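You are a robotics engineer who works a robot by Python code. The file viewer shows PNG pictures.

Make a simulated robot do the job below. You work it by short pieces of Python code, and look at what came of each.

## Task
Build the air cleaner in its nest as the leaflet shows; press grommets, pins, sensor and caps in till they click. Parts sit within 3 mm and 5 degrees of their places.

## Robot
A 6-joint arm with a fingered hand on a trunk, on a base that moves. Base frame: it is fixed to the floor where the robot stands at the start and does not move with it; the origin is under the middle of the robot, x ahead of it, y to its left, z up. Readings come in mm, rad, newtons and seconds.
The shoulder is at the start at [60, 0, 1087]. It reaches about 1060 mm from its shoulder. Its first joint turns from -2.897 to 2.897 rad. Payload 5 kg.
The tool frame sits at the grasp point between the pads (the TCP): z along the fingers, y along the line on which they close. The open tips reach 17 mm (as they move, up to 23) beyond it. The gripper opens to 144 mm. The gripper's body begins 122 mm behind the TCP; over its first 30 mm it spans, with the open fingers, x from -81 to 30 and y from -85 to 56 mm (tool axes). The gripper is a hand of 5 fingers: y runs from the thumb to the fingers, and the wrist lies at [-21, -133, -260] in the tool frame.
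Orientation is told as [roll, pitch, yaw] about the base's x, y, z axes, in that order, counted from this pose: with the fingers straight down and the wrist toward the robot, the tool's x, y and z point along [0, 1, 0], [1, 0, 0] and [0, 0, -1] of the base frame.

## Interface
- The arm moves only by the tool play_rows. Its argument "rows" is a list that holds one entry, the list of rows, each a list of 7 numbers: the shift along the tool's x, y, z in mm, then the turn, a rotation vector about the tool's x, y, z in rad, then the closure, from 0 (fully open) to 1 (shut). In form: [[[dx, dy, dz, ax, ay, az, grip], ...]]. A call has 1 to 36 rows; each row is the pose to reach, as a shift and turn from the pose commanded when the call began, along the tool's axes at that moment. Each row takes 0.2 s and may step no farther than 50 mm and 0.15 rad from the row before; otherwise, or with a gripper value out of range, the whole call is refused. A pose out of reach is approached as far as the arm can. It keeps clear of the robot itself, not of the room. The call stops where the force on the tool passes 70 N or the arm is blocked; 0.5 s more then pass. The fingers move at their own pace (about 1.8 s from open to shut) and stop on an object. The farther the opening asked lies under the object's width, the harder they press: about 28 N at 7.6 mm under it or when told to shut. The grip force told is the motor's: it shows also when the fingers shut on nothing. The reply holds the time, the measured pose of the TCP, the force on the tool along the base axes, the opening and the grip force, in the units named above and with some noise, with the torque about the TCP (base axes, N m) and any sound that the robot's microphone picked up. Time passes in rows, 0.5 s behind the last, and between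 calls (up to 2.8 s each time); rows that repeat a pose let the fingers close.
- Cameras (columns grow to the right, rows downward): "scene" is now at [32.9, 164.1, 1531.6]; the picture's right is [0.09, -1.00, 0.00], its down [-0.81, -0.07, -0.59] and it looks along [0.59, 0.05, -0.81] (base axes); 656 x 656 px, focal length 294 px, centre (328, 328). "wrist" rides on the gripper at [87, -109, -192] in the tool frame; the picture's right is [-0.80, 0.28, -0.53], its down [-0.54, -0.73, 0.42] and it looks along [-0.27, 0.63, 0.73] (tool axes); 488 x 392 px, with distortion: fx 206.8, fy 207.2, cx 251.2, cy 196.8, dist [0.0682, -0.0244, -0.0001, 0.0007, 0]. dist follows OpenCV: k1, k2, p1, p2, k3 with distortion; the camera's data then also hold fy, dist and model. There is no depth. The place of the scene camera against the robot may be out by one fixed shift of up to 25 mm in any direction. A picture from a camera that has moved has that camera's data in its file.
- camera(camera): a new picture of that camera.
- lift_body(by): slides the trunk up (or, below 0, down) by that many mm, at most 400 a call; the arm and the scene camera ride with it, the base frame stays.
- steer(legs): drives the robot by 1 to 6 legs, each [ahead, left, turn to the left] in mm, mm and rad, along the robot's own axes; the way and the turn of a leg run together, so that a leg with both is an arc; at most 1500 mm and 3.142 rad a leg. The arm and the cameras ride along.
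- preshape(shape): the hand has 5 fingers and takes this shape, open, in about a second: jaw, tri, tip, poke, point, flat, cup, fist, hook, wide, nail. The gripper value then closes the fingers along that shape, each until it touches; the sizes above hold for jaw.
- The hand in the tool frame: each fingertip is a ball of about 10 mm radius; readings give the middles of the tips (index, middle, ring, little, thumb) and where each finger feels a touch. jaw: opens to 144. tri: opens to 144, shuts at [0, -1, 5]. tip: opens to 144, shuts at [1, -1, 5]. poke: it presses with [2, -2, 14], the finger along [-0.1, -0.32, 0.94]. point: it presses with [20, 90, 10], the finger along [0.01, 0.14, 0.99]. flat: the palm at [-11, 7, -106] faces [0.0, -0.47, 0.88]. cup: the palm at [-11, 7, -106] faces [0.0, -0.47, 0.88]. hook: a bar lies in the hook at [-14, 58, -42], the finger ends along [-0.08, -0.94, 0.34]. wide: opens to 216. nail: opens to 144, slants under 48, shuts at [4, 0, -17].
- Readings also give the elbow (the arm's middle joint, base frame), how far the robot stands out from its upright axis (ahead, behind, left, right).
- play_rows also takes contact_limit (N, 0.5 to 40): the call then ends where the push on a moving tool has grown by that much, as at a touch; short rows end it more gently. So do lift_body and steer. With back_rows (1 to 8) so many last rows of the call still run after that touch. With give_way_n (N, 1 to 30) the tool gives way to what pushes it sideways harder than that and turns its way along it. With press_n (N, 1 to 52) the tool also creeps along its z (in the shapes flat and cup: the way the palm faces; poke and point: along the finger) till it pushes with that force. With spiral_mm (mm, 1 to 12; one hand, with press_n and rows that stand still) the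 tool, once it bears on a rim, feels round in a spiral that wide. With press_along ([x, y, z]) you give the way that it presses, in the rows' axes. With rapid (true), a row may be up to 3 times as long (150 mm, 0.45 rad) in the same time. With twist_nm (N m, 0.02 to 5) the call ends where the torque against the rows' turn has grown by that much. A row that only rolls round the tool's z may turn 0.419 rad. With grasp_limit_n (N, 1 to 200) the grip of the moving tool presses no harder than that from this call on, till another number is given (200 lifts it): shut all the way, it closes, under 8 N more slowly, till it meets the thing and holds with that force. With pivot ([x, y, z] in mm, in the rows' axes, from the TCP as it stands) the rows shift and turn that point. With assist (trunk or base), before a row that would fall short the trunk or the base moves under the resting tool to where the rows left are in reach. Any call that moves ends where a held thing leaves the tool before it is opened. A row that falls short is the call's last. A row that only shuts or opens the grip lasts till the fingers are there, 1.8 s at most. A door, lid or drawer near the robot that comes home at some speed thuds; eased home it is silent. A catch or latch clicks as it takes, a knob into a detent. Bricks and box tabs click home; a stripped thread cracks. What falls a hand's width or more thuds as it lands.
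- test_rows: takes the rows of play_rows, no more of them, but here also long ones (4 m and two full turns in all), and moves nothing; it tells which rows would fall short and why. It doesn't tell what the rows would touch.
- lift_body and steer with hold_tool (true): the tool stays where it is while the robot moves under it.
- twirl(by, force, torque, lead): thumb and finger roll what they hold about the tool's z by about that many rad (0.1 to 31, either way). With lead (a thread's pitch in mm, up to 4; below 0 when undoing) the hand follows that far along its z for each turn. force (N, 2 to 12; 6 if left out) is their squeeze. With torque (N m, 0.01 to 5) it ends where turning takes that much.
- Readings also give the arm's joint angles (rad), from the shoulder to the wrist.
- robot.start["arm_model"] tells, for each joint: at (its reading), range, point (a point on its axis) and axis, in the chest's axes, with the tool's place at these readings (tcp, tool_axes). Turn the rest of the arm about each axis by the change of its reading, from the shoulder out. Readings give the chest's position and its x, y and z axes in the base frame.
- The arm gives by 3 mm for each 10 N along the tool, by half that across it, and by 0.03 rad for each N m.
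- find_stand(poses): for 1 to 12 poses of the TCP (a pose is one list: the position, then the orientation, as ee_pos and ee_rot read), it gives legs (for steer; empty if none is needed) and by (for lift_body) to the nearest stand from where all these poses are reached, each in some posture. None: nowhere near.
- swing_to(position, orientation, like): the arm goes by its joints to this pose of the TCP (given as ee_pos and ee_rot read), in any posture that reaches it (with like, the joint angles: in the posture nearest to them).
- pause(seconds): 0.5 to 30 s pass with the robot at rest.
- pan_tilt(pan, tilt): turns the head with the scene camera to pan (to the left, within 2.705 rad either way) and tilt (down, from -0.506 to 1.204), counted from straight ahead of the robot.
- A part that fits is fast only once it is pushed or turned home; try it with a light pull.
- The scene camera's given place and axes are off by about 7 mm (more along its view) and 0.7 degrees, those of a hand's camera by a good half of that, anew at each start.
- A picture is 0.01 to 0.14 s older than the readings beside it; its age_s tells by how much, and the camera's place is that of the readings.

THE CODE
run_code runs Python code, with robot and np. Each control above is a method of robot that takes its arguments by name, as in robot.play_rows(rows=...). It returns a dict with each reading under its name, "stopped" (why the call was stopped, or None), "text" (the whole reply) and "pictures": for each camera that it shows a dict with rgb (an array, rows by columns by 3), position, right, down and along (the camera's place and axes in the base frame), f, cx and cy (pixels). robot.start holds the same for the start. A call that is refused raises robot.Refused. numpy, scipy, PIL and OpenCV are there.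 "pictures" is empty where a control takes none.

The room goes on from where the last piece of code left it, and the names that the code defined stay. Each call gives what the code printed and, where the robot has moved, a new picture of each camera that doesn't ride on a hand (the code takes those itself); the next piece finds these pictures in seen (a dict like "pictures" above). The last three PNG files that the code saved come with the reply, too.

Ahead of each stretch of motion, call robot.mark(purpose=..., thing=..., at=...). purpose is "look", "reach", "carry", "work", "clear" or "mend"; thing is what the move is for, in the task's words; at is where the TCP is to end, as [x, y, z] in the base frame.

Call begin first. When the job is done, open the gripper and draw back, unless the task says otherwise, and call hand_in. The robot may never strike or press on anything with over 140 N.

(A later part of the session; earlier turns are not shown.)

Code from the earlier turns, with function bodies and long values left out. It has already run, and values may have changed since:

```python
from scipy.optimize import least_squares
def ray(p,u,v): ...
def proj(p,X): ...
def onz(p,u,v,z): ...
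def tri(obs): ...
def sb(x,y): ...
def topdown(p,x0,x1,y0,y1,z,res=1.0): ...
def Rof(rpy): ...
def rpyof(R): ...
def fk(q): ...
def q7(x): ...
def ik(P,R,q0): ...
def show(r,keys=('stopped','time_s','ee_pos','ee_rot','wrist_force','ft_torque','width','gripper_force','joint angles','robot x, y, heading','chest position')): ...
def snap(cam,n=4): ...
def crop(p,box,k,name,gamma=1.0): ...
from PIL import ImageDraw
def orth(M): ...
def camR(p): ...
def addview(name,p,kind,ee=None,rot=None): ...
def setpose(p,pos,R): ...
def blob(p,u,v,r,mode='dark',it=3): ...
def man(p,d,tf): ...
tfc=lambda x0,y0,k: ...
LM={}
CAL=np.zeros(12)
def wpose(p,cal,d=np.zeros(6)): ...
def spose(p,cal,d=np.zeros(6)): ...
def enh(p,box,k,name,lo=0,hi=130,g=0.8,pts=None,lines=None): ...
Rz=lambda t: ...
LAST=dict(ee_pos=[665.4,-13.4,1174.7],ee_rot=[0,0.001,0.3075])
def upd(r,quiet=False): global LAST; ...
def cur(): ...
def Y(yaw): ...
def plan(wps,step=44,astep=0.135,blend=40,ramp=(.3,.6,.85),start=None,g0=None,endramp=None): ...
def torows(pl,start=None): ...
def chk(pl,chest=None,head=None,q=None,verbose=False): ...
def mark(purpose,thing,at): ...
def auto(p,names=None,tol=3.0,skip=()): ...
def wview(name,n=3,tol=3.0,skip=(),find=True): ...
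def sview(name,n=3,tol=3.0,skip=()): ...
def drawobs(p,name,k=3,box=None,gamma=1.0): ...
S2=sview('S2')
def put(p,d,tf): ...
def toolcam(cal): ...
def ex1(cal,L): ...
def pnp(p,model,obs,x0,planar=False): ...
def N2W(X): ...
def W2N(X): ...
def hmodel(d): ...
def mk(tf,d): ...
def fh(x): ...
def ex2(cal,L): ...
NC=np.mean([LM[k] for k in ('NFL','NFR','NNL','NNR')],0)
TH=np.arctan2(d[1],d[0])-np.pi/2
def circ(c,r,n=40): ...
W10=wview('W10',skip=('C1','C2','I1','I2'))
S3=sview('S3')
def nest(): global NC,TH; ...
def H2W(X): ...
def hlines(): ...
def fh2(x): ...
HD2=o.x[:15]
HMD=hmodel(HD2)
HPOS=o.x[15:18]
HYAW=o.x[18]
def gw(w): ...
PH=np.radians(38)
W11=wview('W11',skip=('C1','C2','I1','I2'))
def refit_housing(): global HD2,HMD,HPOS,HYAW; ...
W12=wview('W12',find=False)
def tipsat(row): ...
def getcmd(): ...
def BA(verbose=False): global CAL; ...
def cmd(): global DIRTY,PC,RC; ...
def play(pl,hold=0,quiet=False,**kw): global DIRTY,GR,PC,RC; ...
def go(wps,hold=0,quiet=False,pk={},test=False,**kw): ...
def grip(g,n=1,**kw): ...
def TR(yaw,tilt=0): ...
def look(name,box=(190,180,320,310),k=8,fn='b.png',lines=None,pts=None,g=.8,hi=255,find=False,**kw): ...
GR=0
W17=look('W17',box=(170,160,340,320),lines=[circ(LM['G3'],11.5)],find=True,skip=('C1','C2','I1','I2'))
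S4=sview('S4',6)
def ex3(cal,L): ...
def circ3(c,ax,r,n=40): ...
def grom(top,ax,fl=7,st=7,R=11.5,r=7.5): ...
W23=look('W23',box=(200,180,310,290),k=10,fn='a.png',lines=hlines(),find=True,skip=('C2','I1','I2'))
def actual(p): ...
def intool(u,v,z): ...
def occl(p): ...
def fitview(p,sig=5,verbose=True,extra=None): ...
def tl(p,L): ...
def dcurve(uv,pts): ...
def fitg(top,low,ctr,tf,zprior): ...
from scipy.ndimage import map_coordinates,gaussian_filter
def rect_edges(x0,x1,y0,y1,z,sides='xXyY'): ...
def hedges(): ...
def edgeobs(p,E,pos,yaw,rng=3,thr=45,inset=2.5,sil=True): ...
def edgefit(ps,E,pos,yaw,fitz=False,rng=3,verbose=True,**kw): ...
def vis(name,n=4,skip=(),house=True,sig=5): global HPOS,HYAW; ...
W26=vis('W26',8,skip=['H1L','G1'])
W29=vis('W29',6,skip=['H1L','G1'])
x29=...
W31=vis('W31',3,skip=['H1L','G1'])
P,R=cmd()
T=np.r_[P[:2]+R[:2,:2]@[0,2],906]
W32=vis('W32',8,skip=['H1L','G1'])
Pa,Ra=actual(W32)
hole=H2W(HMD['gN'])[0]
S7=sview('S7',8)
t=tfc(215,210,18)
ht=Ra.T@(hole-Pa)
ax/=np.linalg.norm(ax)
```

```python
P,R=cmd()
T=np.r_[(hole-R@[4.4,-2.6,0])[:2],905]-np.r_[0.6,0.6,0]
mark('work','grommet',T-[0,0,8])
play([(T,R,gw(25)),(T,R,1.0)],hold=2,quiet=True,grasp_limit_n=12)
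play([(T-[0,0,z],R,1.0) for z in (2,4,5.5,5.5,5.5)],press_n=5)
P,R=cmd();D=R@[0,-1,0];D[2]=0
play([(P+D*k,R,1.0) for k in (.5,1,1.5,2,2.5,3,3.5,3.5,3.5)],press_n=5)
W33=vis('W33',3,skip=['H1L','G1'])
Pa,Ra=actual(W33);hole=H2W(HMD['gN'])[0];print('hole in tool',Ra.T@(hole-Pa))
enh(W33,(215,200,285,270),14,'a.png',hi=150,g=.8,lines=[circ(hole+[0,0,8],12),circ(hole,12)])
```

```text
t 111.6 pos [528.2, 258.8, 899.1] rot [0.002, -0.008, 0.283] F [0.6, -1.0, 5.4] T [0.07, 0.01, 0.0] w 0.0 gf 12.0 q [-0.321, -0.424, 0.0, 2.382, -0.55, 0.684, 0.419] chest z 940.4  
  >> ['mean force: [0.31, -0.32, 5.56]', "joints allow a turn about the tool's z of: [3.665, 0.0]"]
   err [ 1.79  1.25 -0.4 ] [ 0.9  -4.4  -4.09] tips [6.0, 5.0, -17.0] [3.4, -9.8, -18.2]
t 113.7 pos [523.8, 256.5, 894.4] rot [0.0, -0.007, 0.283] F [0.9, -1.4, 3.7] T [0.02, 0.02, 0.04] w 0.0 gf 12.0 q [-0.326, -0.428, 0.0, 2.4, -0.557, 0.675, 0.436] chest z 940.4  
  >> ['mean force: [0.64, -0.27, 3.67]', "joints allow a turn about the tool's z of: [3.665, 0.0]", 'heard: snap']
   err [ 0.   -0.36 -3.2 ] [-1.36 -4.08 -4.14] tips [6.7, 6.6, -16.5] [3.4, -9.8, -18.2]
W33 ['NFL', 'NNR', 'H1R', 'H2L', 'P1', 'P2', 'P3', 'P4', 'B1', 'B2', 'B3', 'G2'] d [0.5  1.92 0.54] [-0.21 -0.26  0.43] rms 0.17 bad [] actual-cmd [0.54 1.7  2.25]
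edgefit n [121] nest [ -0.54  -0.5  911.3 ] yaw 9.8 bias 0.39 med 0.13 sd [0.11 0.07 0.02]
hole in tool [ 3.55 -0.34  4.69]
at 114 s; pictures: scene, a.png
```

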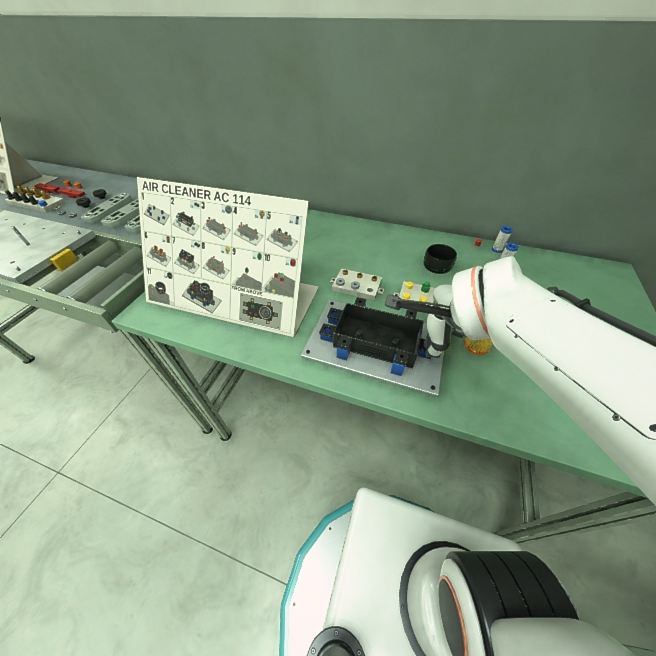

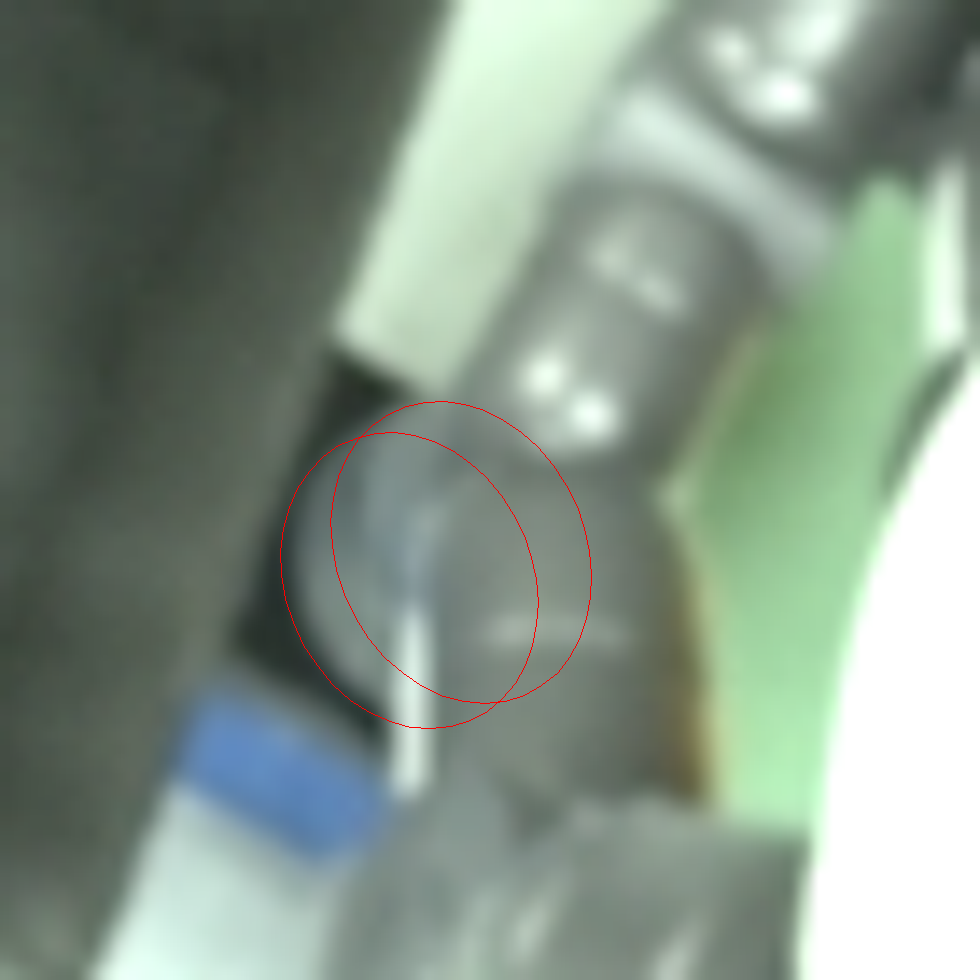

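```python
P,R=cmd()
play([(P,R,1.0)]*6,press_n=18)
P,R=cmd()
mark('clear','grommet',P+[0,0,35])
go([(P+[0,0,36],None,gw(34))],pk=dict(step=16),hold=1,grasp_limit_n=200)
W34=vis('W34',8,skip=['H1L','G1'])
hole=H2W(HMD['gN'])[0]
enh(W34,(205,215,260,270),18,'a.png',hi=150,g=.8,lines=[circ(hole+[0,0,8],12),circ(hole+[0,0,8],4),circ(hole,12)])
enh(W34,(205,215,260,270),18,'b.png',hi=170,g=.8)
```

```text
t 115.3 pos [524.9, 257.7, 893.6] rot [0.009, -0.015, 0.285] F [-0.5, -3.4, 20.9] T [0.16, 0.12, 0.01] w 0.0 gf 11.3 q [-0.323, -0.428, 0.0, 2.407, -0.553, 0.656, 0.443] chest z 940.5  
  >> ['mean force: [0.86, -3.55, 15.48]', "joints allow a turn about the tool's z of: [3.665, 0.0]"]
   err [1.15 0.98 0.9 ] [ 9.54 -9.22 -2.1 ] tips [5.8, 4.5, -18.6] [3.2, -9.5, -19.0]
t 116.9 pos [524.3, 255.3, 921.4] rot [0.0, -0.006, 0.285] F [0.5, 0.0, 0.3] T [0.0, -0.03, 0.02] w 30.8 gf 0.1 q [-0.325, -0.454, 0.0, 2.351, -0.543, 0.759, 0.363] chest z 940.4  
  >> ["joints allow a turn about the tool's z of: [3.665, -0.175]"]
   err [ 0.39 -1.71  1.41] [-1.81 -3.06 -2.14] tips [3.6, 26.9, -15.3] [3.6, -28.5, -17.7]
W34 ['NFL', 'NNR', 'H1R', 'H2L', 'P1', 'P2', 'P3', 'P4', 'B1', 'B2', 'B3', 'G2'] d [-0.45  2.08 -0.05] [-0.45 -0.25  0.41] rms 0.17 bad [] actual-cmd [-0.06  0.37  1.36]
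edgefit n [127] nest [ -0.71  -0.39 911.3 ] yaw 7.7 bias 0.33 med 0.16 sd [0.12 0.08 0.02]
at 117 s; pictures: scene, a.png, b.png
```

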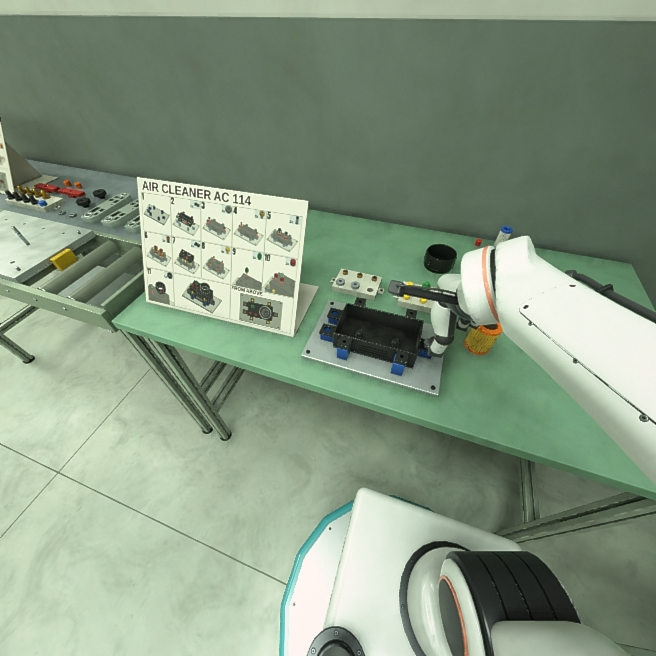

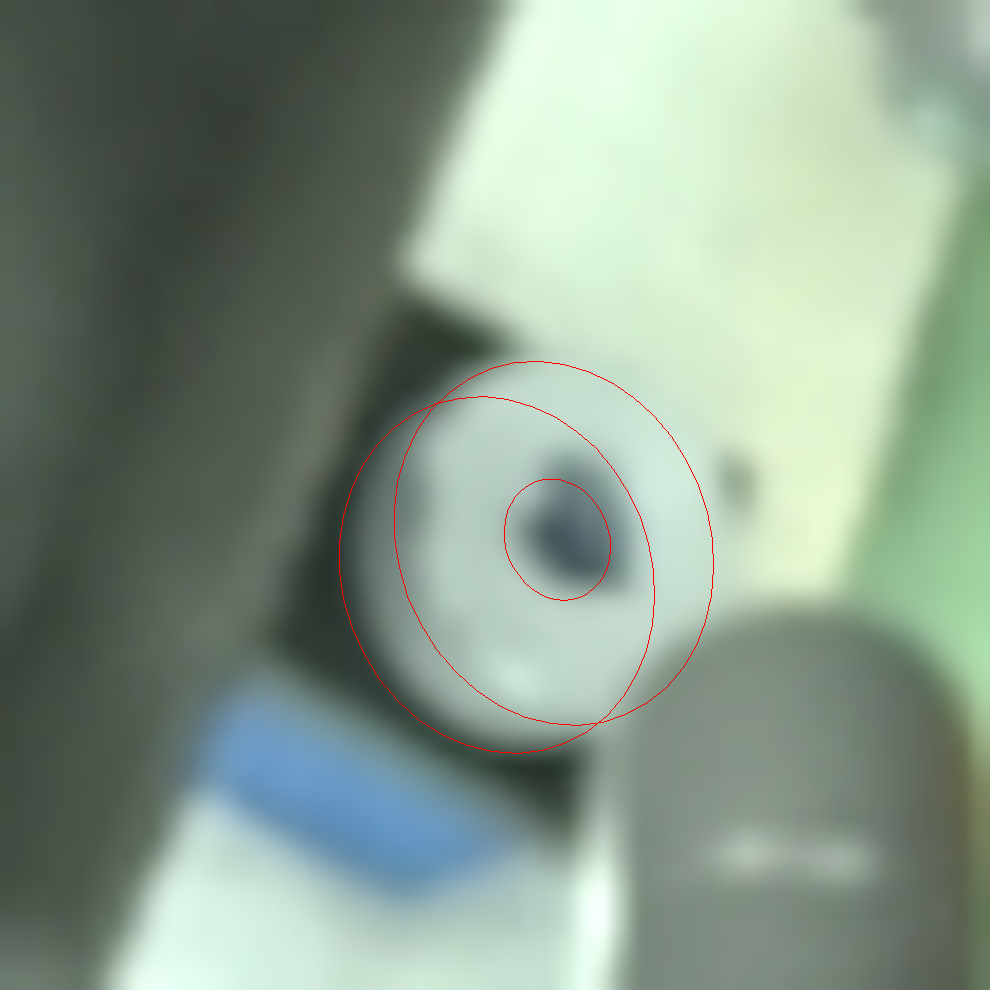

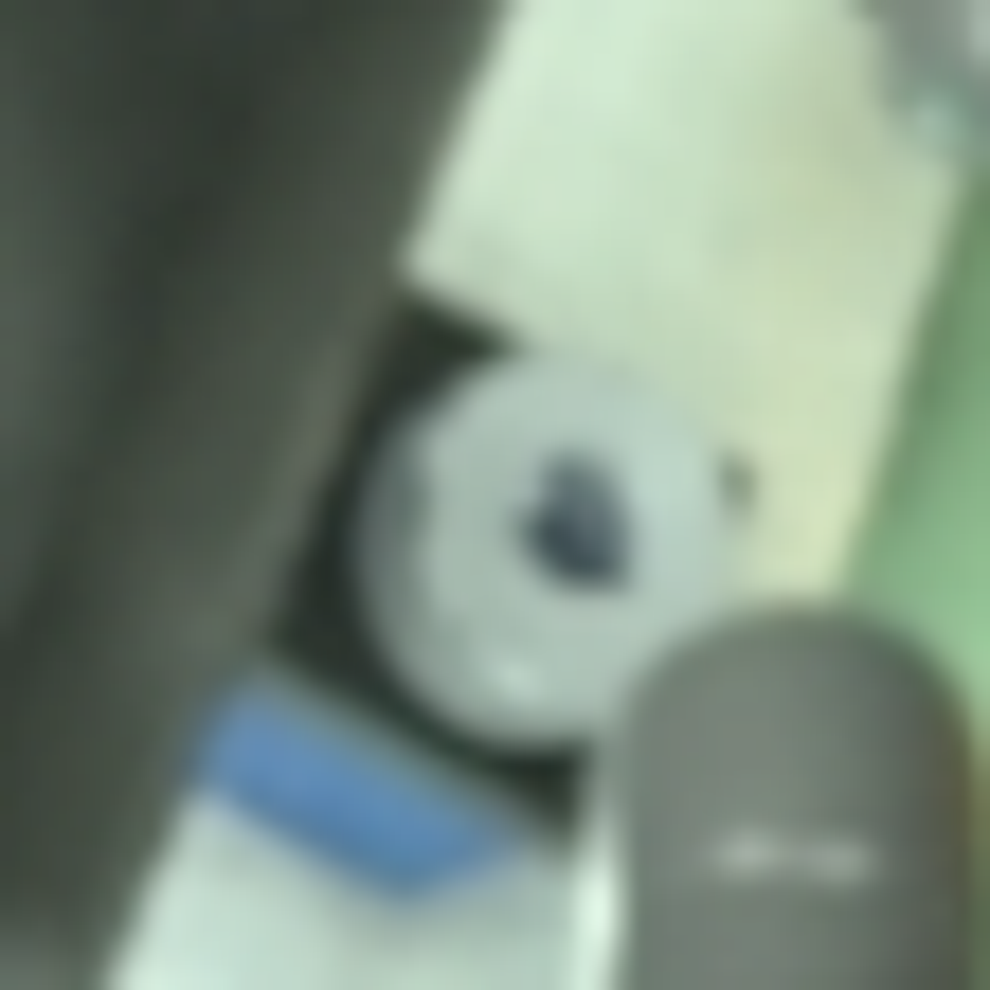

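```python
def onplane(p,u,v,n,X0):
    o,d=ray(p,u,v);return o+d*np.dot(np.array(X0)-o,n)/np.dot(d,n)
nx=Rz(TH)@[1,0,0]
t=tfc(295,300,9)
for nm,b_,tp in (('L2',(250,457),(250,402)),('R',(1135,612),(1150,552)),('NR',(884,778),(900,690))):
    B=onz(S2,*t(*b_),NC[2]);Tt=onplane(S2,*t(*tp),nx,B+nx*1.0);print(nm,W2N(B),W2N(Tt))
S8=sview('S8',8)
enh(S8,(405,305,455,365),18,'c.png',hi=200,g=.8,lines=[circ(hole+[0,0,8],12)])
HP0,HY0=edgefit([W10],hedges(),N2W([-0.6,-0.3,911.3])[0],TH+np.pi/2)
E=lambda ks,dz=0:np.array([Rz(HY0)@(HMD[k]+[0,0,dz])+HP0 for k in ks])
def ear(gy_,dz):
    L_,gex,gey,gz=HD2[0],HD2[10],HD2[11],HD2[9]
    return np.array([[L_,gy_-gey,gz+dz],[gex,gy_-gey,gz+dz],[gex,gy_+gey,gz+dz],[L_,gy_+gey,gz+dz]])@Rz(HY0).T+HP0
enh(W10,(95,185,180,270),13,'a.png',hi=200,lines=[ear(-HD2[8],0),ear(-HD2[8],-4),ear(HD2[8],0)])
enh(W23,(0,70,70,130),16,'b.png',hi=200,lines=[ear(-HD2[8],0),ear(-HD2[8],-4)])
```

```text
L2 [-38.46 107.19 862.53] [-37.46 106.99 883.85]
R [ -11.81 -107.57  862.53] [ -10.81 -105.73  885.32]
NR [-75.69 -60.39 862.53] [-74.69 -58.19 897.49]
S8 ['NFL', 'NNL', 'NNR', 'H1L', 'H1R', 'H2L', 'P1', 'P2', 'P4', 'B1', 'B2', 'B3', 'C2', 'I2', 'G1', 'G2']
edgefit n [108] nest [ -1.23  -0.34 911.3 ] yaw -1.7 bias 0.37 med 0.12 sd [0.21 0.13 0.02]
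at 117 s; pictures: c.png, a.png, b.png
```

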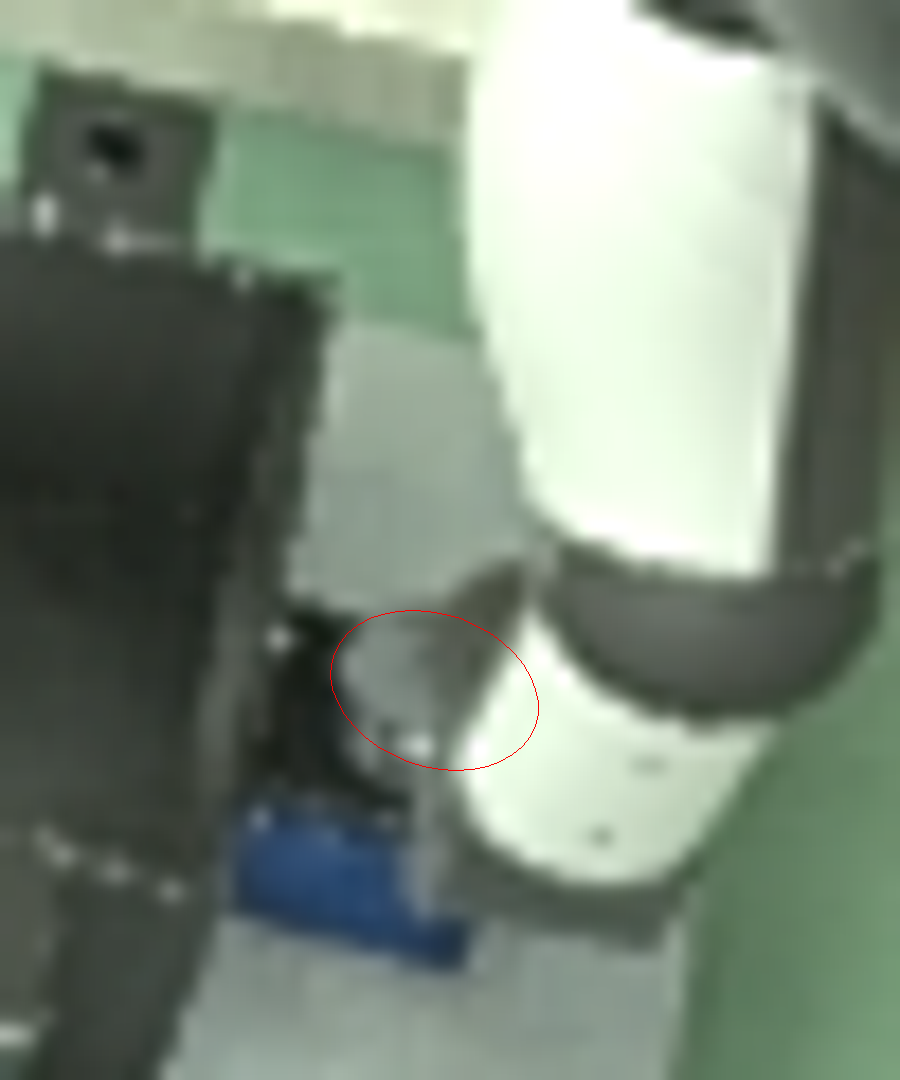

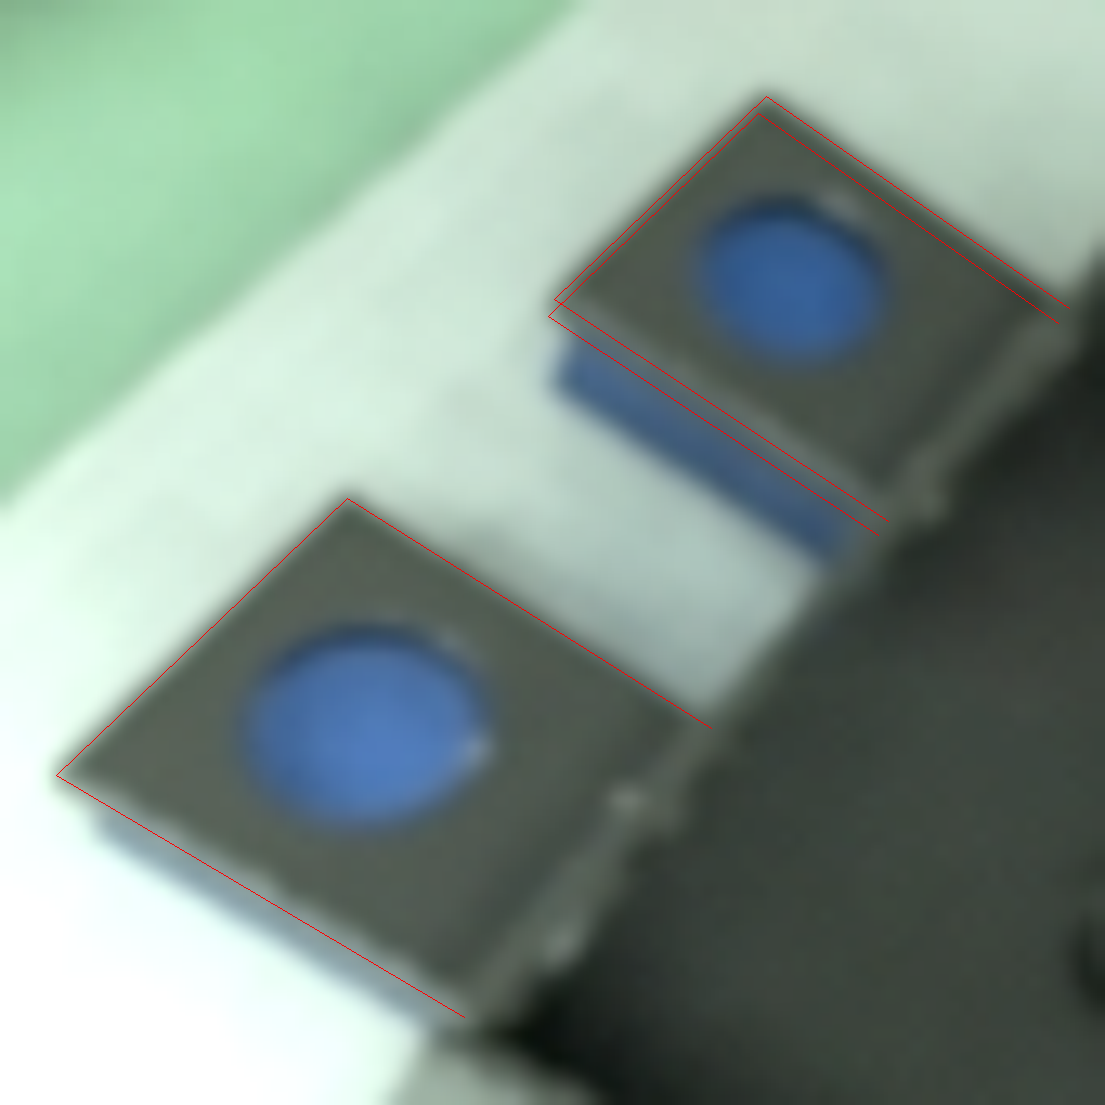

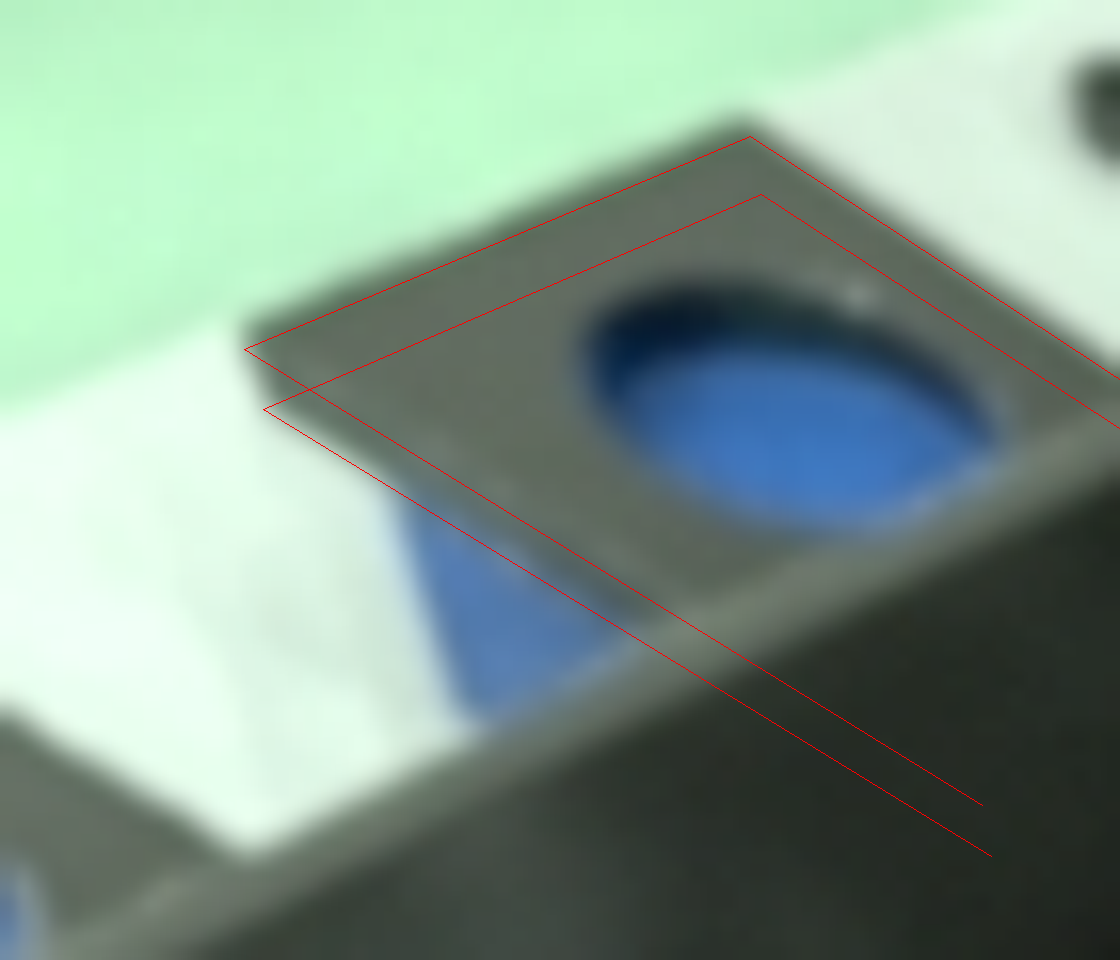

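```python
def refit_dims(groups,free):
    global HD2,HMD
    data=[];x0=list(HD2[free])
    for ps in groups:
        pos,yaw=edgefit(ps,hedges(),HPOS,HYAW,verbose=False);x0+=[pos[0],pos[1],yaw]
        for p in ps:
            for i,e in enumerate(hedges()):
                for m,q,n in edgeobs(p,[e],pos,yaw,rng=2.5):
                    data.append((len(x0)-3,p,i,np.linalg.norm(m-e[0])/np.linalg.norm(e[1]-e[0]),q,n))
    base=HD2.copy();x0+=[HPOS[2],.2,.1]
    by={}
    for d in data: by.setdefault((d[0],d[1]['name']),[]).append(d)
    def f(x):
        HD2[free]=x[:len(free)];E=hedges();out=[]
        for (j,_),ds in by.items():
            p=ds[0][1];M=np.array([E[d[2]][0]+(E[d[2]][1]-E[d[2]][0])*d[3] for d in ds])
            out.append((((proj(p,M@Rz(x[j+2]).T+[x[j],x[j+1],x[-3]])-np.array([d[4] for d in ds]))*np.array([d[5] for d in ds])).sum(1)+(x[-2] if p['kind']=='w' else x[-1]))/.25)
        return np.r_[np.concatenate(out),(x[:len(free)]-base[free])/1.5,(x[-2:]-[.2,.1])/.03]
    o=least_squares(f,x0,loss='cauchy',x_scale='jac');f(o.x);HMD=hmodel(HD2)
    print(HD2,o.x[-3:],'med',np.median(np.abs(o.fun))*.25);return o.x
xx=refit_dims([[W10,W11,W12,W17,W23,S3,S4],[W26],[W29],[W34,S8]],[0,1,4,5,6,8,9,10,11])
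HP0=np.r_[xx[9:11],xx[-3]];HY0=xx[11];print(W2N(HP0));HPOS[2]=xx[-3]
def holefit(p,c,r,chan=lambda a:a[...,2]-a[...,0]):
    g=gaussian_filter(chan(p['rgb'].astype(float)),.6);v=(p['position']-c)[:2];a0=np.arctan2(v[1],v[0]);pts=[]
    for a in a0+np.linspace(-1.9,1.9,25):
        rr=np.arange(r-3,r+3,.1);uv=proj(p,c+rr[:,None]*[np.cos(a),np.sin(a),0]);w=-np.gradient(map_coordinates(g,[uv[:,1],uv[:,0]],order=1));w=np.clip(w-w.max()*.3,0,None)
        pts.append((c+(w*rr).sum()/w.sum()*np.array([np.cos(a),np.sin(a),0]))[:2])
    pts=np.array(pts);o=least_squares(lambda x:np.linalg.norm(pts-x[:2],axis=1)-x[2],[*c[:2],r],loss='soft_l1',f_scale=.2);return np.r_[o.x[:2],c[2]],o.x[2]
for p_,k in ((W10,'gL'),(W10,'gR'),(W11,'gR'),(W12,'gR'),(W17,'gR'),(S3,'gL'),(S3,'gR'),(S3,'gN'),(S4,'gN')):
    c,r=holefit(p_,Rz(HY0)@HMD[k]+HP0,8.5);print(p_['name'],k,Rz(-HY0)@(c-HP0),round(r,2))
```

```text
[ 90.23  50.09  59.97  63.09  48.01  72.33  76.58 110.78  27.07 -19.77 126.3   15.02  41.58 -33.47  47.9 ] [910.94  -0.5   -0.38] med 0.10410793503050292
[ -0.33  -0.66 910.94]
W10 gL [111.16  27.51 -19.77] 8.07
W10 gR [111.14 -26.37 -19.77] 8.01
W11 gR [110.4  -27.43 -19.77] 7.51
W12 gR [110.51 -27.41 -19.77] 7.58
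W17 gR [110.39 -27.59 -19.77] 7.58
S3 gL [110.65  27.61 -19.77] 7.94
S3 gR [110.84 -26.63 -19.77] 8.09
S3 gN [-110.79    0.63  -19.77] 7.93
S4 gN [-110.91    0.57  -19.77] 7.92
at 117 s; pictures: none, as the robot has not moved
```

```python
def refit_dims(groups,free):
    global HD2,HMD
    data=[];x0=list(HD2[free])
    for ps in groups:
        pos,yaw=edgefit(ps,hedges(),HPOS,HYAW,verbose=False);x0+=[pos[0],pos[1],yaw]
        for p in ps:
            for i,e in enumerate(hedges()):
                for m,q,n in edgeobs(p,[e],pos,yaw,rng=2.5):
                    data.append((len(x0)-3,p,i,np.linalg.norm(m-e[0])/np.linalg.norm(e[1]-e[0]),q,n))
    base=HD2.copy();x0+=[HPOS[2]];by={}
    for d in data: by.setdefault((d[0],d[1]['name']),[]).append(d)
    def f(x):
        HD2[free]=x[:len(free)];E=hedges();out=[]
        for (j,_),ds in by.items():
            p=ds[0][1];M=np.array([E[d[2]][0]+(E[d[2]][1]-E[d[2]][0])*d[3] for d in ds])
            out.append((((proj(p,M@Rz(x[j+2]).T+[x[j],x[j+1],x[-1]])-np.array([d[4] for d in ds]))*np.array([d[5] for d in ds])).sum(1)-.1)/.25)
        return np.r_[np.concatenate(out),(x[:len(free)]-base[free])/1.5]
    o=least_squares(f,x0,loss='cauchy',x_scale='jac');f(o.x);HMD=hmodel(HD2)
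    print(HD2,o.x[-1],'med',np.median(np.abs(o.fun))*.25);return o.x
xx=refit_dims([[W10,W11,W12,W17,W23,S3,S4],[W26],[W29],[W34,S8]],[0,1,4,5,6,8,9,10,11])
HP0=np.r_[xx[9:11],xx[-1]];HY0=xx[11];print(W2N(HP0));HPOS=np.r_[xx[18:20],xx[-1]];HYAW=xx[20];print(W2N(HPOS),(HYAW-TH-np.pi/2)*1000)
for p_,k in ((W10,'gL'),(W10,'gR'),(W11,'gR'),(W12,'gR'),(W23,'gR'),(S3,'gL'),(S3,'gR'),(S3,'gN'),(S4,'gN')):
    c,r=holefit(p_,Rz(HY0)@HMD[k]+HP0,8.);print(p_['name'],k,Rz(-HY0)@(c-HP0),round(r,2))
HD2[7]=110.8;HMD=hmodel(HD2)
```

```text
[ 89.92  49.84  59.97  63.09  48.32  72.01  76.26 110.78  27.07 -19.72 125.93  14.76  41.58 -33.47  47.9 ] 910.7610572358419 med 0.125527409308546
[ -0.48  -0.6  910.76]
[ -0.38  -0.58 910.76] 9.576320226011958
W10 gL [111.1   27.45 -19.72] 8.03
W10 gR [111.15 -26.46 -19.72] 7.9
W11 gR [110.25 -27.61 -19.72] 7.39
W12 gR [110.35 -27.61 -19.72] 7.45
W23 gR [110.67 -26.53 -19.72] 7.47
S3 gL [110.69  27.53 -19.72] 7.65
S3 gR [110.82 -26.65 -19.72] 7.74
S3 gN [-110.84    0.44  -19.72] 7.68
S4 gN [-110.94    0.39  -19.72] 7.66
at 117 s; pictures: none, as the robot has not moved
```

```python
TC=toolcam(CAL)
def fingerlines(xs=(-12.5,)):
    L=[]
    for x in xs:
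        for z in (-20,-30,-40,-50,-60): L.append(np.array([[x,y,z] for y in (-10,0,10,20,30,40,50,60)],float))
        for y in (0,20,40,60): L.append(np.array([[x,y,z] for z in (-20,-30,-40,-50,-60)],float))
    return L
for p_,fn in ((W34,'a.png'),(W23,'b.png'),(W10,'c.png')):
    q=dict(TC);q['rgb']=p_['rgb']
    im=enh(q,(235,160,345,260),11,None,hi=160,lines=fingerlines());d=ImageDraw.Draw(im)
    for z in (-20,-30,-40,-50,-60):
        u,v=(proj(TC,[-12.5,60,z])[0]+.5-[235,160])*11;d.text((u,v-12),str(z),fill='yellow')
    for y in (0,20,40,60):
        u,v=(proj(TC,[-12.5,y,-20])[0]+.5-[235,160])*11;d.text((u-20,v),'y%d'%y,fill='yellow')
    im.save(fn);print(p_['tips'][1:4])
```

```text
[[-11.7  -5.  -67.4]
 [-35.3 -10.1 -77.6]
 [-51.6 -11.5 -88.6]]
[[-12.6  -2.7 -82.8]
 [-35.5  -5.8 -93.3]
 [-51.6  -7.9 -99.2]]
[[-12.3  -4.7 -60.8]
 [-35.   -9.6 -78. ]
 [-52.6 -11.3 -88.1]]
at 117 s; pictures: a.png, b.png, c.png
```

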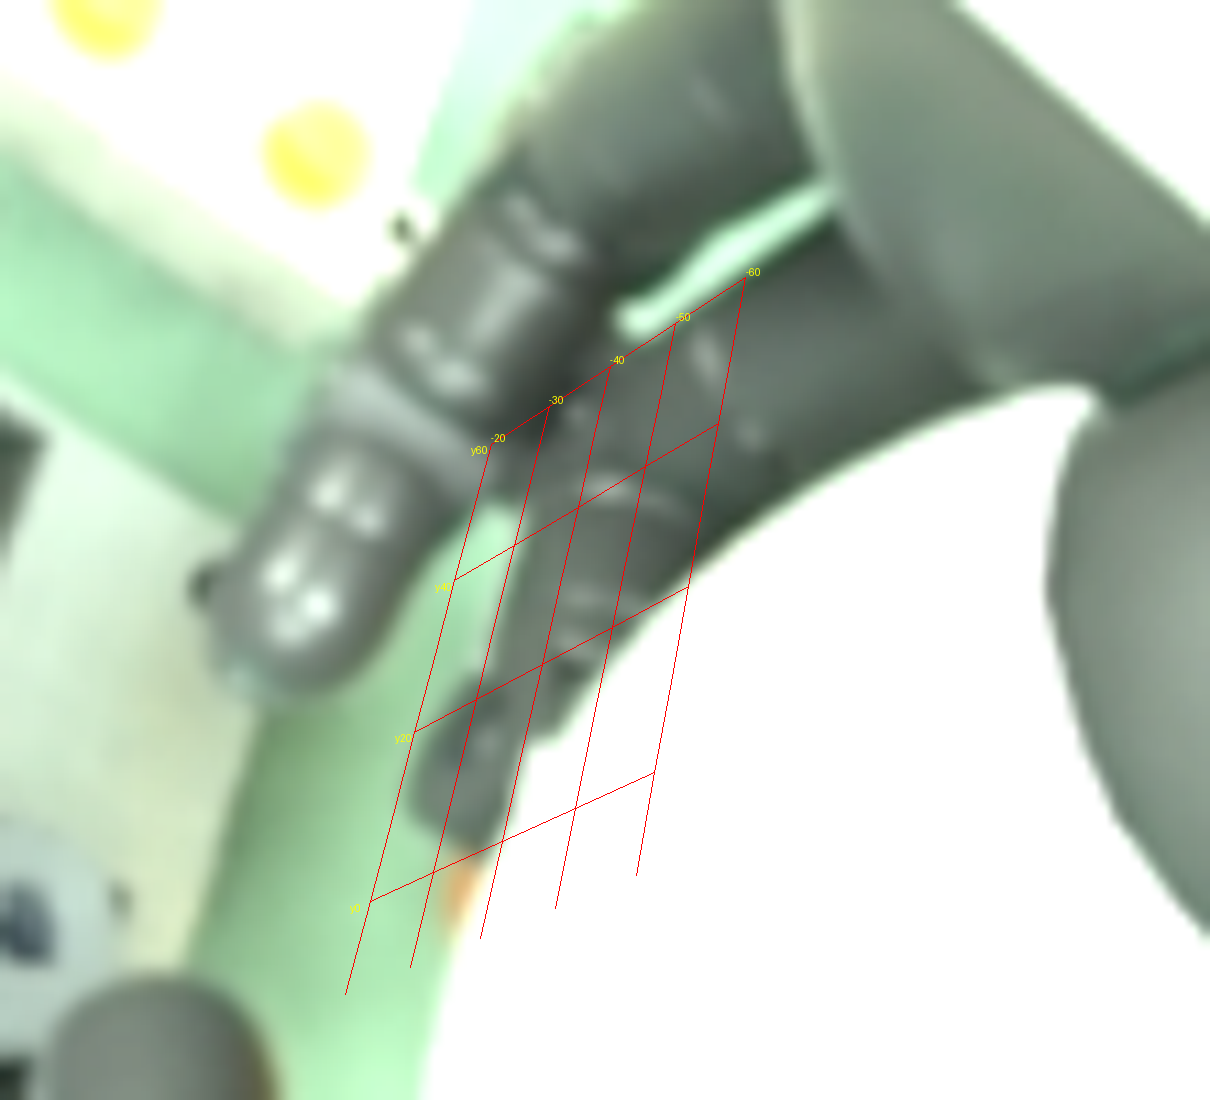

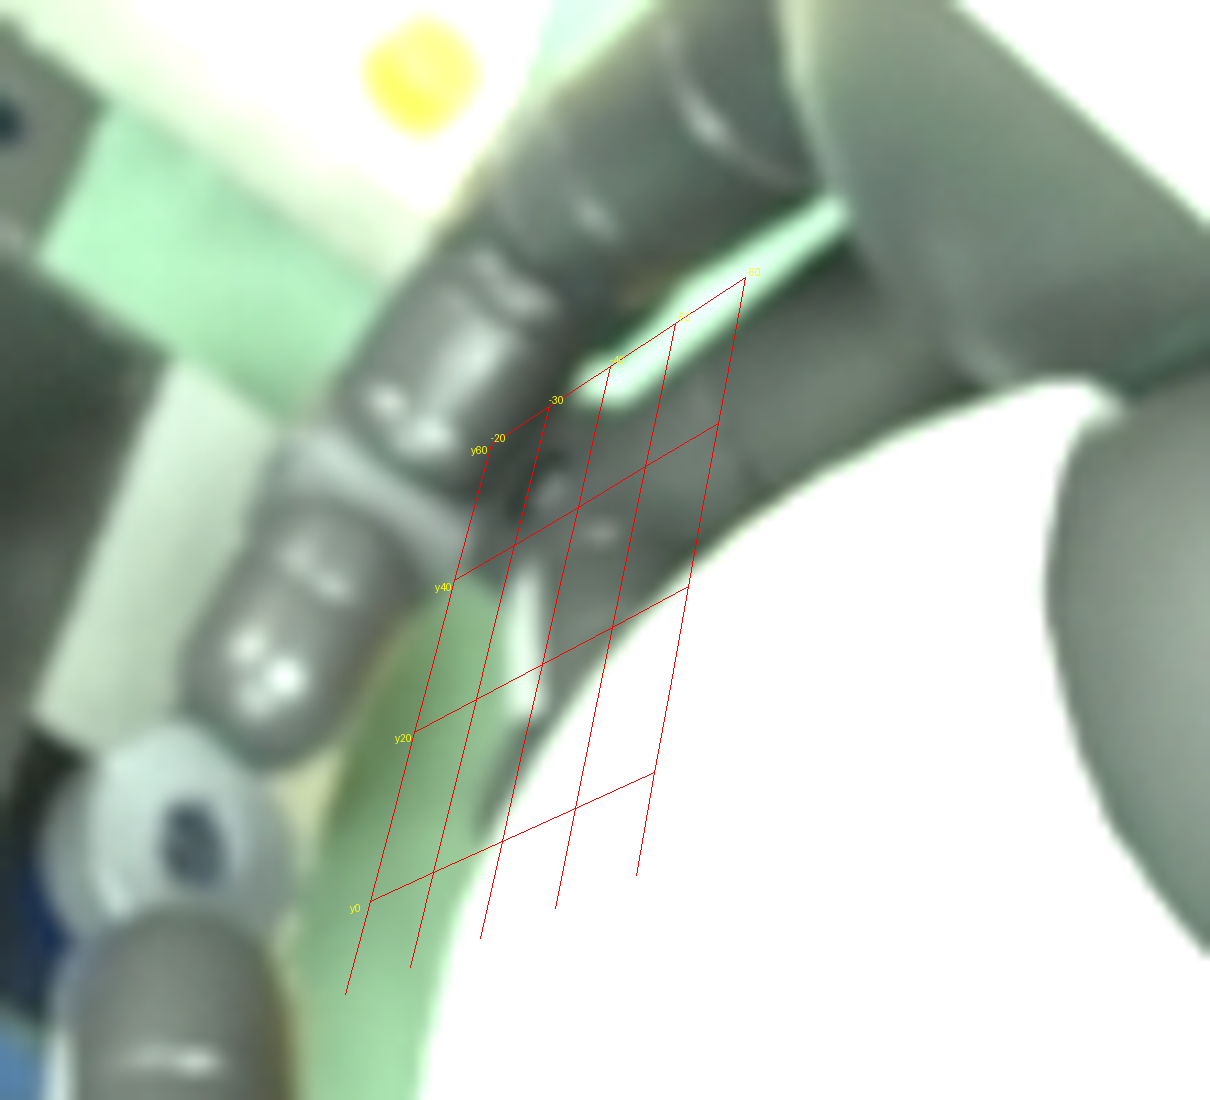

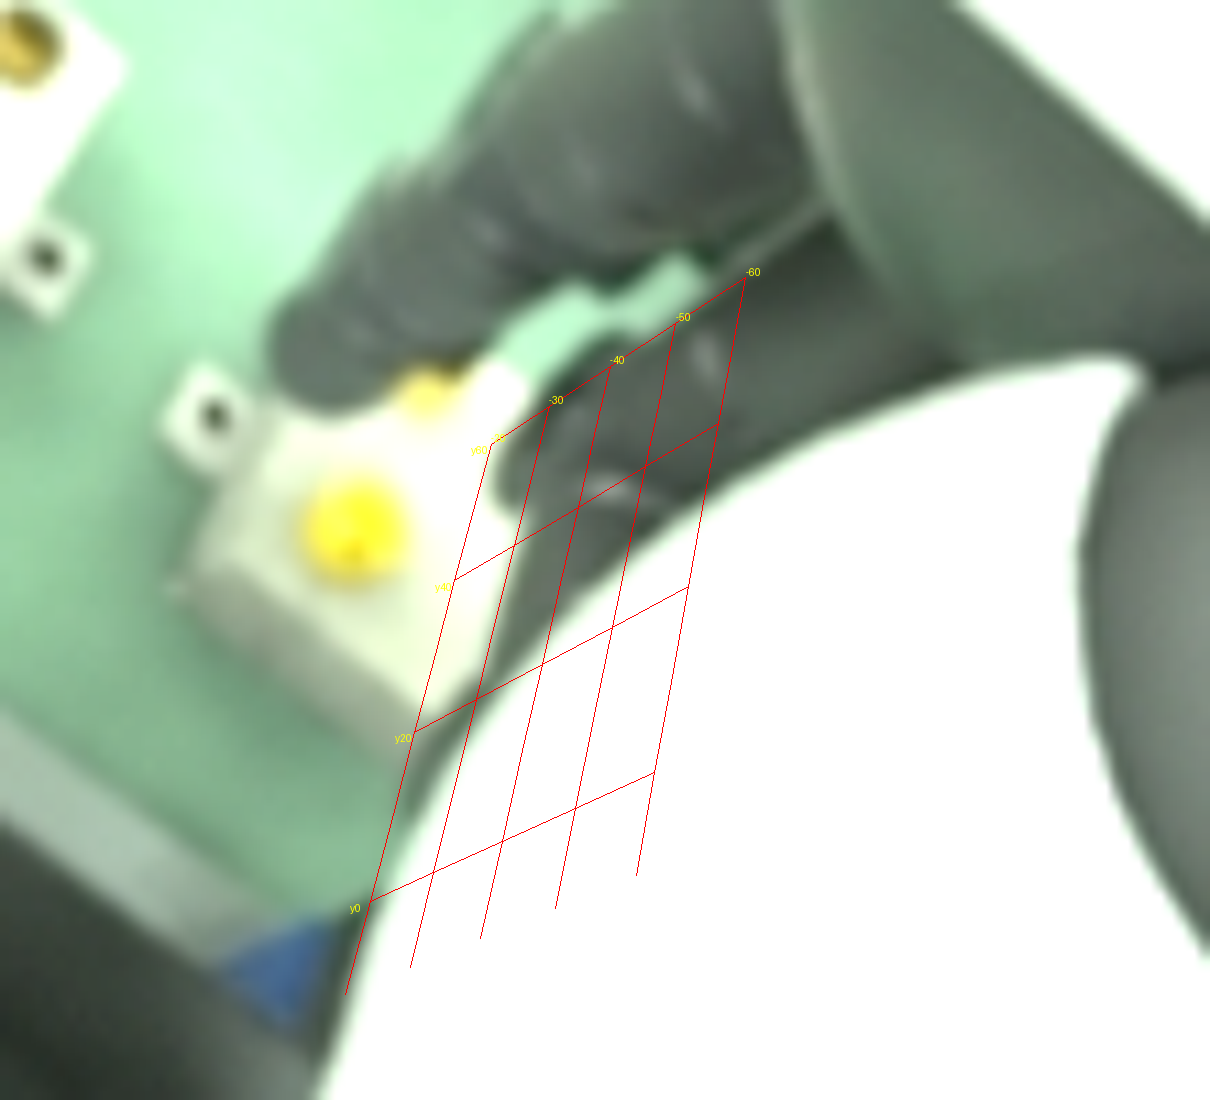

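```python
NM=np.array([3.9,-1.2,0]);RP=Y(TH+PH)
def hover(X,R,z,w,thing,via=(),**kw):
    T=np.r_[(X-R@NM)[:2],z];mark('reach',thing,T)
    go(list(via)+[(T+[0,0,40],R,gw(w)),(T,None,None)],hold=1,pk=dict(blend=35,endramp=(.15,.4,.7)),**kw)
P,R=cmd()
hover(LM['G1'],RP,877,34,'grommet',via=[(np.r_[P[:2],950],None,None),(N2W([90,60,950])[0],None,None)])
W35=vis('W35',4)
Pa,Ra=actual(W35);print('G1 in tool',Ra.T@(LM['G1']-Pa))
drawobs(W35,'a.png',2)
enh(W35,(200,190,300,290),10,'b.png',hi=255,g=.8,lines=[circ(LM['G1'],12)])
```

```text
t 120.8 pos [607.3, 547.1, 875.2] rot [0.003, 0.002, 0.952] F [0.7, 0.6, 1.3] T [0.03, -0.04, 0.0] w 31.2 gf 0.0 q [-0.501, 0.325, 0.0, 1.653, 0.017, 0.616, -0.424] chest z 940.1  
  >> ["joints allow a turn about the tool's z of: [0.0, -1.745]"]
   err [ 0.58  0.01 -1.8 ] [ 0.11  3.6  -1.68] tips [3.2, 28.5, -15.8] [3.5, -29.5, -18.0]
W35 ['NFL', 'H1L', 'H1R', 'H2L'] d [-0.06 -0.24  0.4 ] [-0.09 -0.34  1.94] rms 0.16 bad [] actual-cmd [ 0.52 -0.23 -1.4 ]
edgefit n [4] nest [ -0.44  -0.58 910.76] yaw 9.1 bias -0.00 med 0.01 sd [0.98 2.87 0.02]
G1 in tool [ 4.46 -1.31  0.03]
at 121 s; pictures: scene, a.png, b.png
```

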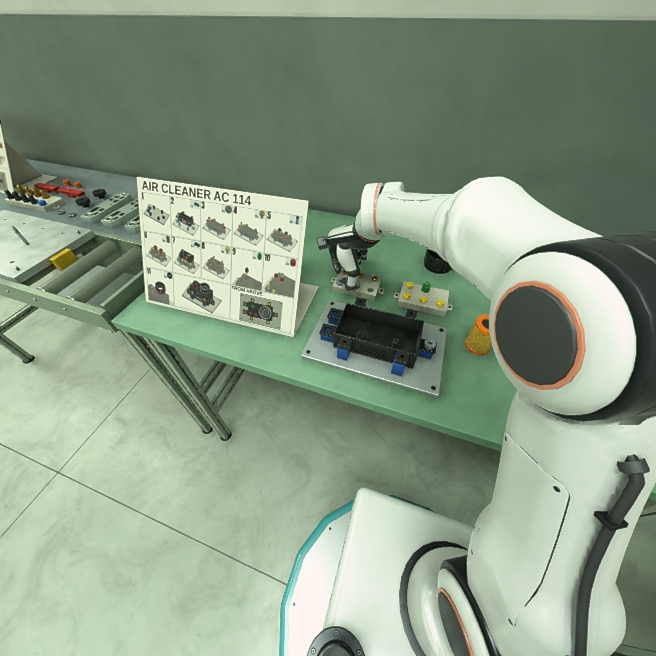

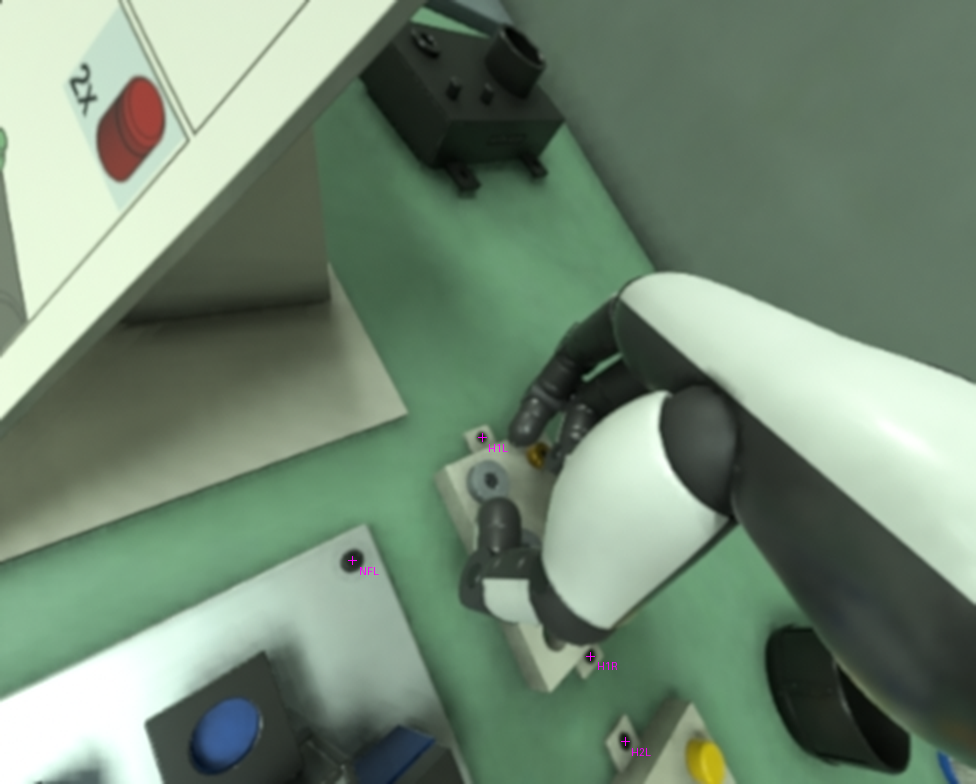

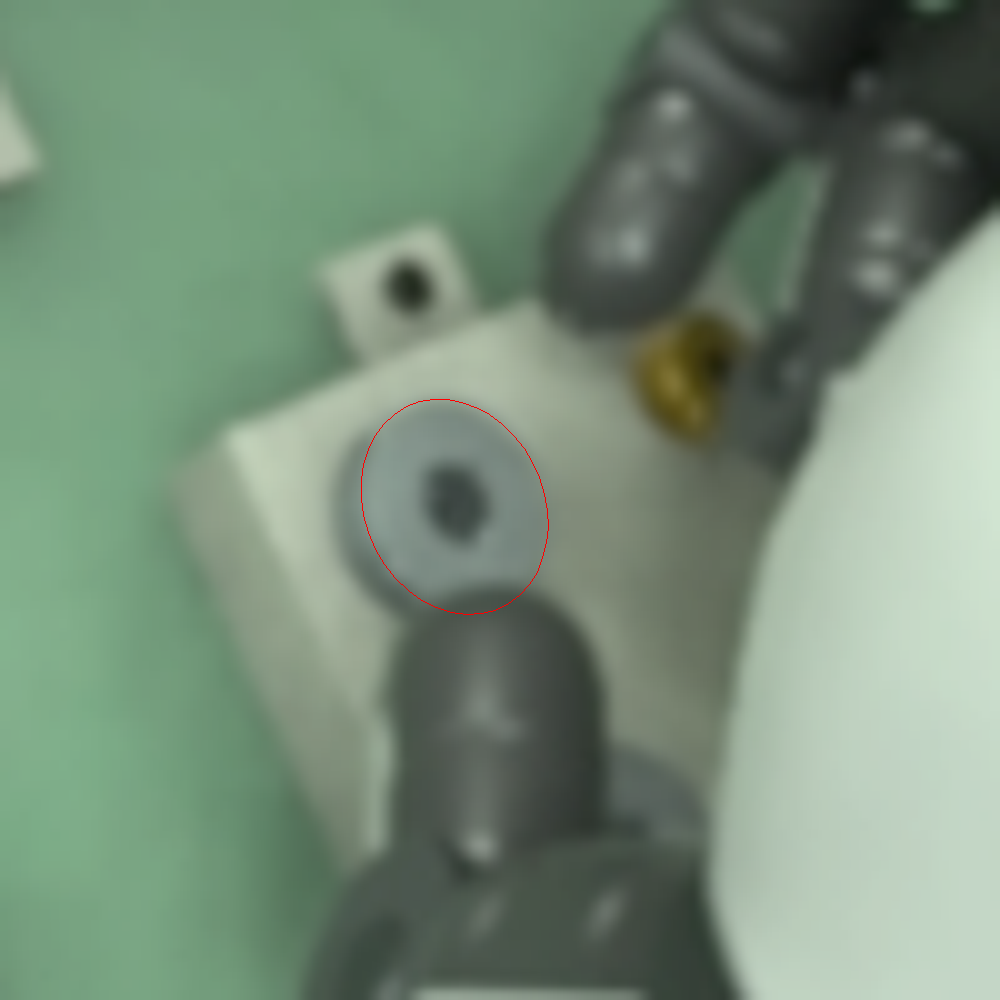

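```python
def nailpick(X,p,zs,thing,force=8,name=None,nm=None):
    Pa,Ra=actual(p);P,R=cmd();nm=NM if nm is None else nm
    off=X-(Pa+Ra@nm);T=np.r_[P[:2]+off[:2],zs-5.4+3.0]
    mark('reach',thing,T-[0,0,5])
    pl=plan([(T+[0,0,5],R),(T,None)],start=cmd(),step=5,blend=3,ramp=(1,))
    play(pl+[(T,R,GR)]*2+[(T,R,1.0)]*5,press_n=3,grasp_limit_n=force)
    return LAST
nailpick(LM['G1'],W35,867.6,'grommet')
W36=vis('W36',4,house=False)
enh(W36,(225,210,275,260),20,'a.png',hi=200,g=.8,lines=[circ(LM['G1'],12)])
Pa,Ra=actual(W36);print('G1 in tool',Ra.T@(LM['G1']-Pa))
```

```text
t 124.2 pos [606.8, 547.7, 860.7] rot [0.003, 0.002, 0.952] F [1.7, -1.0, 3.4] T [0.03, 0.02, 0.01] w 16.3 gf 8.6 q [-0.503, 0.339, 0.0, 1.67, 0.037, 0.579, -0.422] chest z 940.1  
  >> ['mean force: [0.86, 0.44, 3.04]', 'touch: [[6.1, 9.0, -14.0], -, -, -, [3.0, -15.2, -14.0]]', "joints allow a turn about the tool's z of: [0.0, -1.745]"]
   err [ 0.61  0.37 -4.5 ] [ 0.11  3.6  -1.68] tips [5.7, 15.3, -16.0] [2.2, -22.9, -18.5]
W36 ['NFL', 'H1L', 'H1R', 'H2L'] d [-0.    0.06 -0.12] [ 0.07 -0.19  2.85] rms 0.26 bad [] actual-cmd [0.06 0.35 0.79]
G1 in tool [  3.61  -1.83 -15.  ]
at 124 s; pictures: scene, a.png
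```

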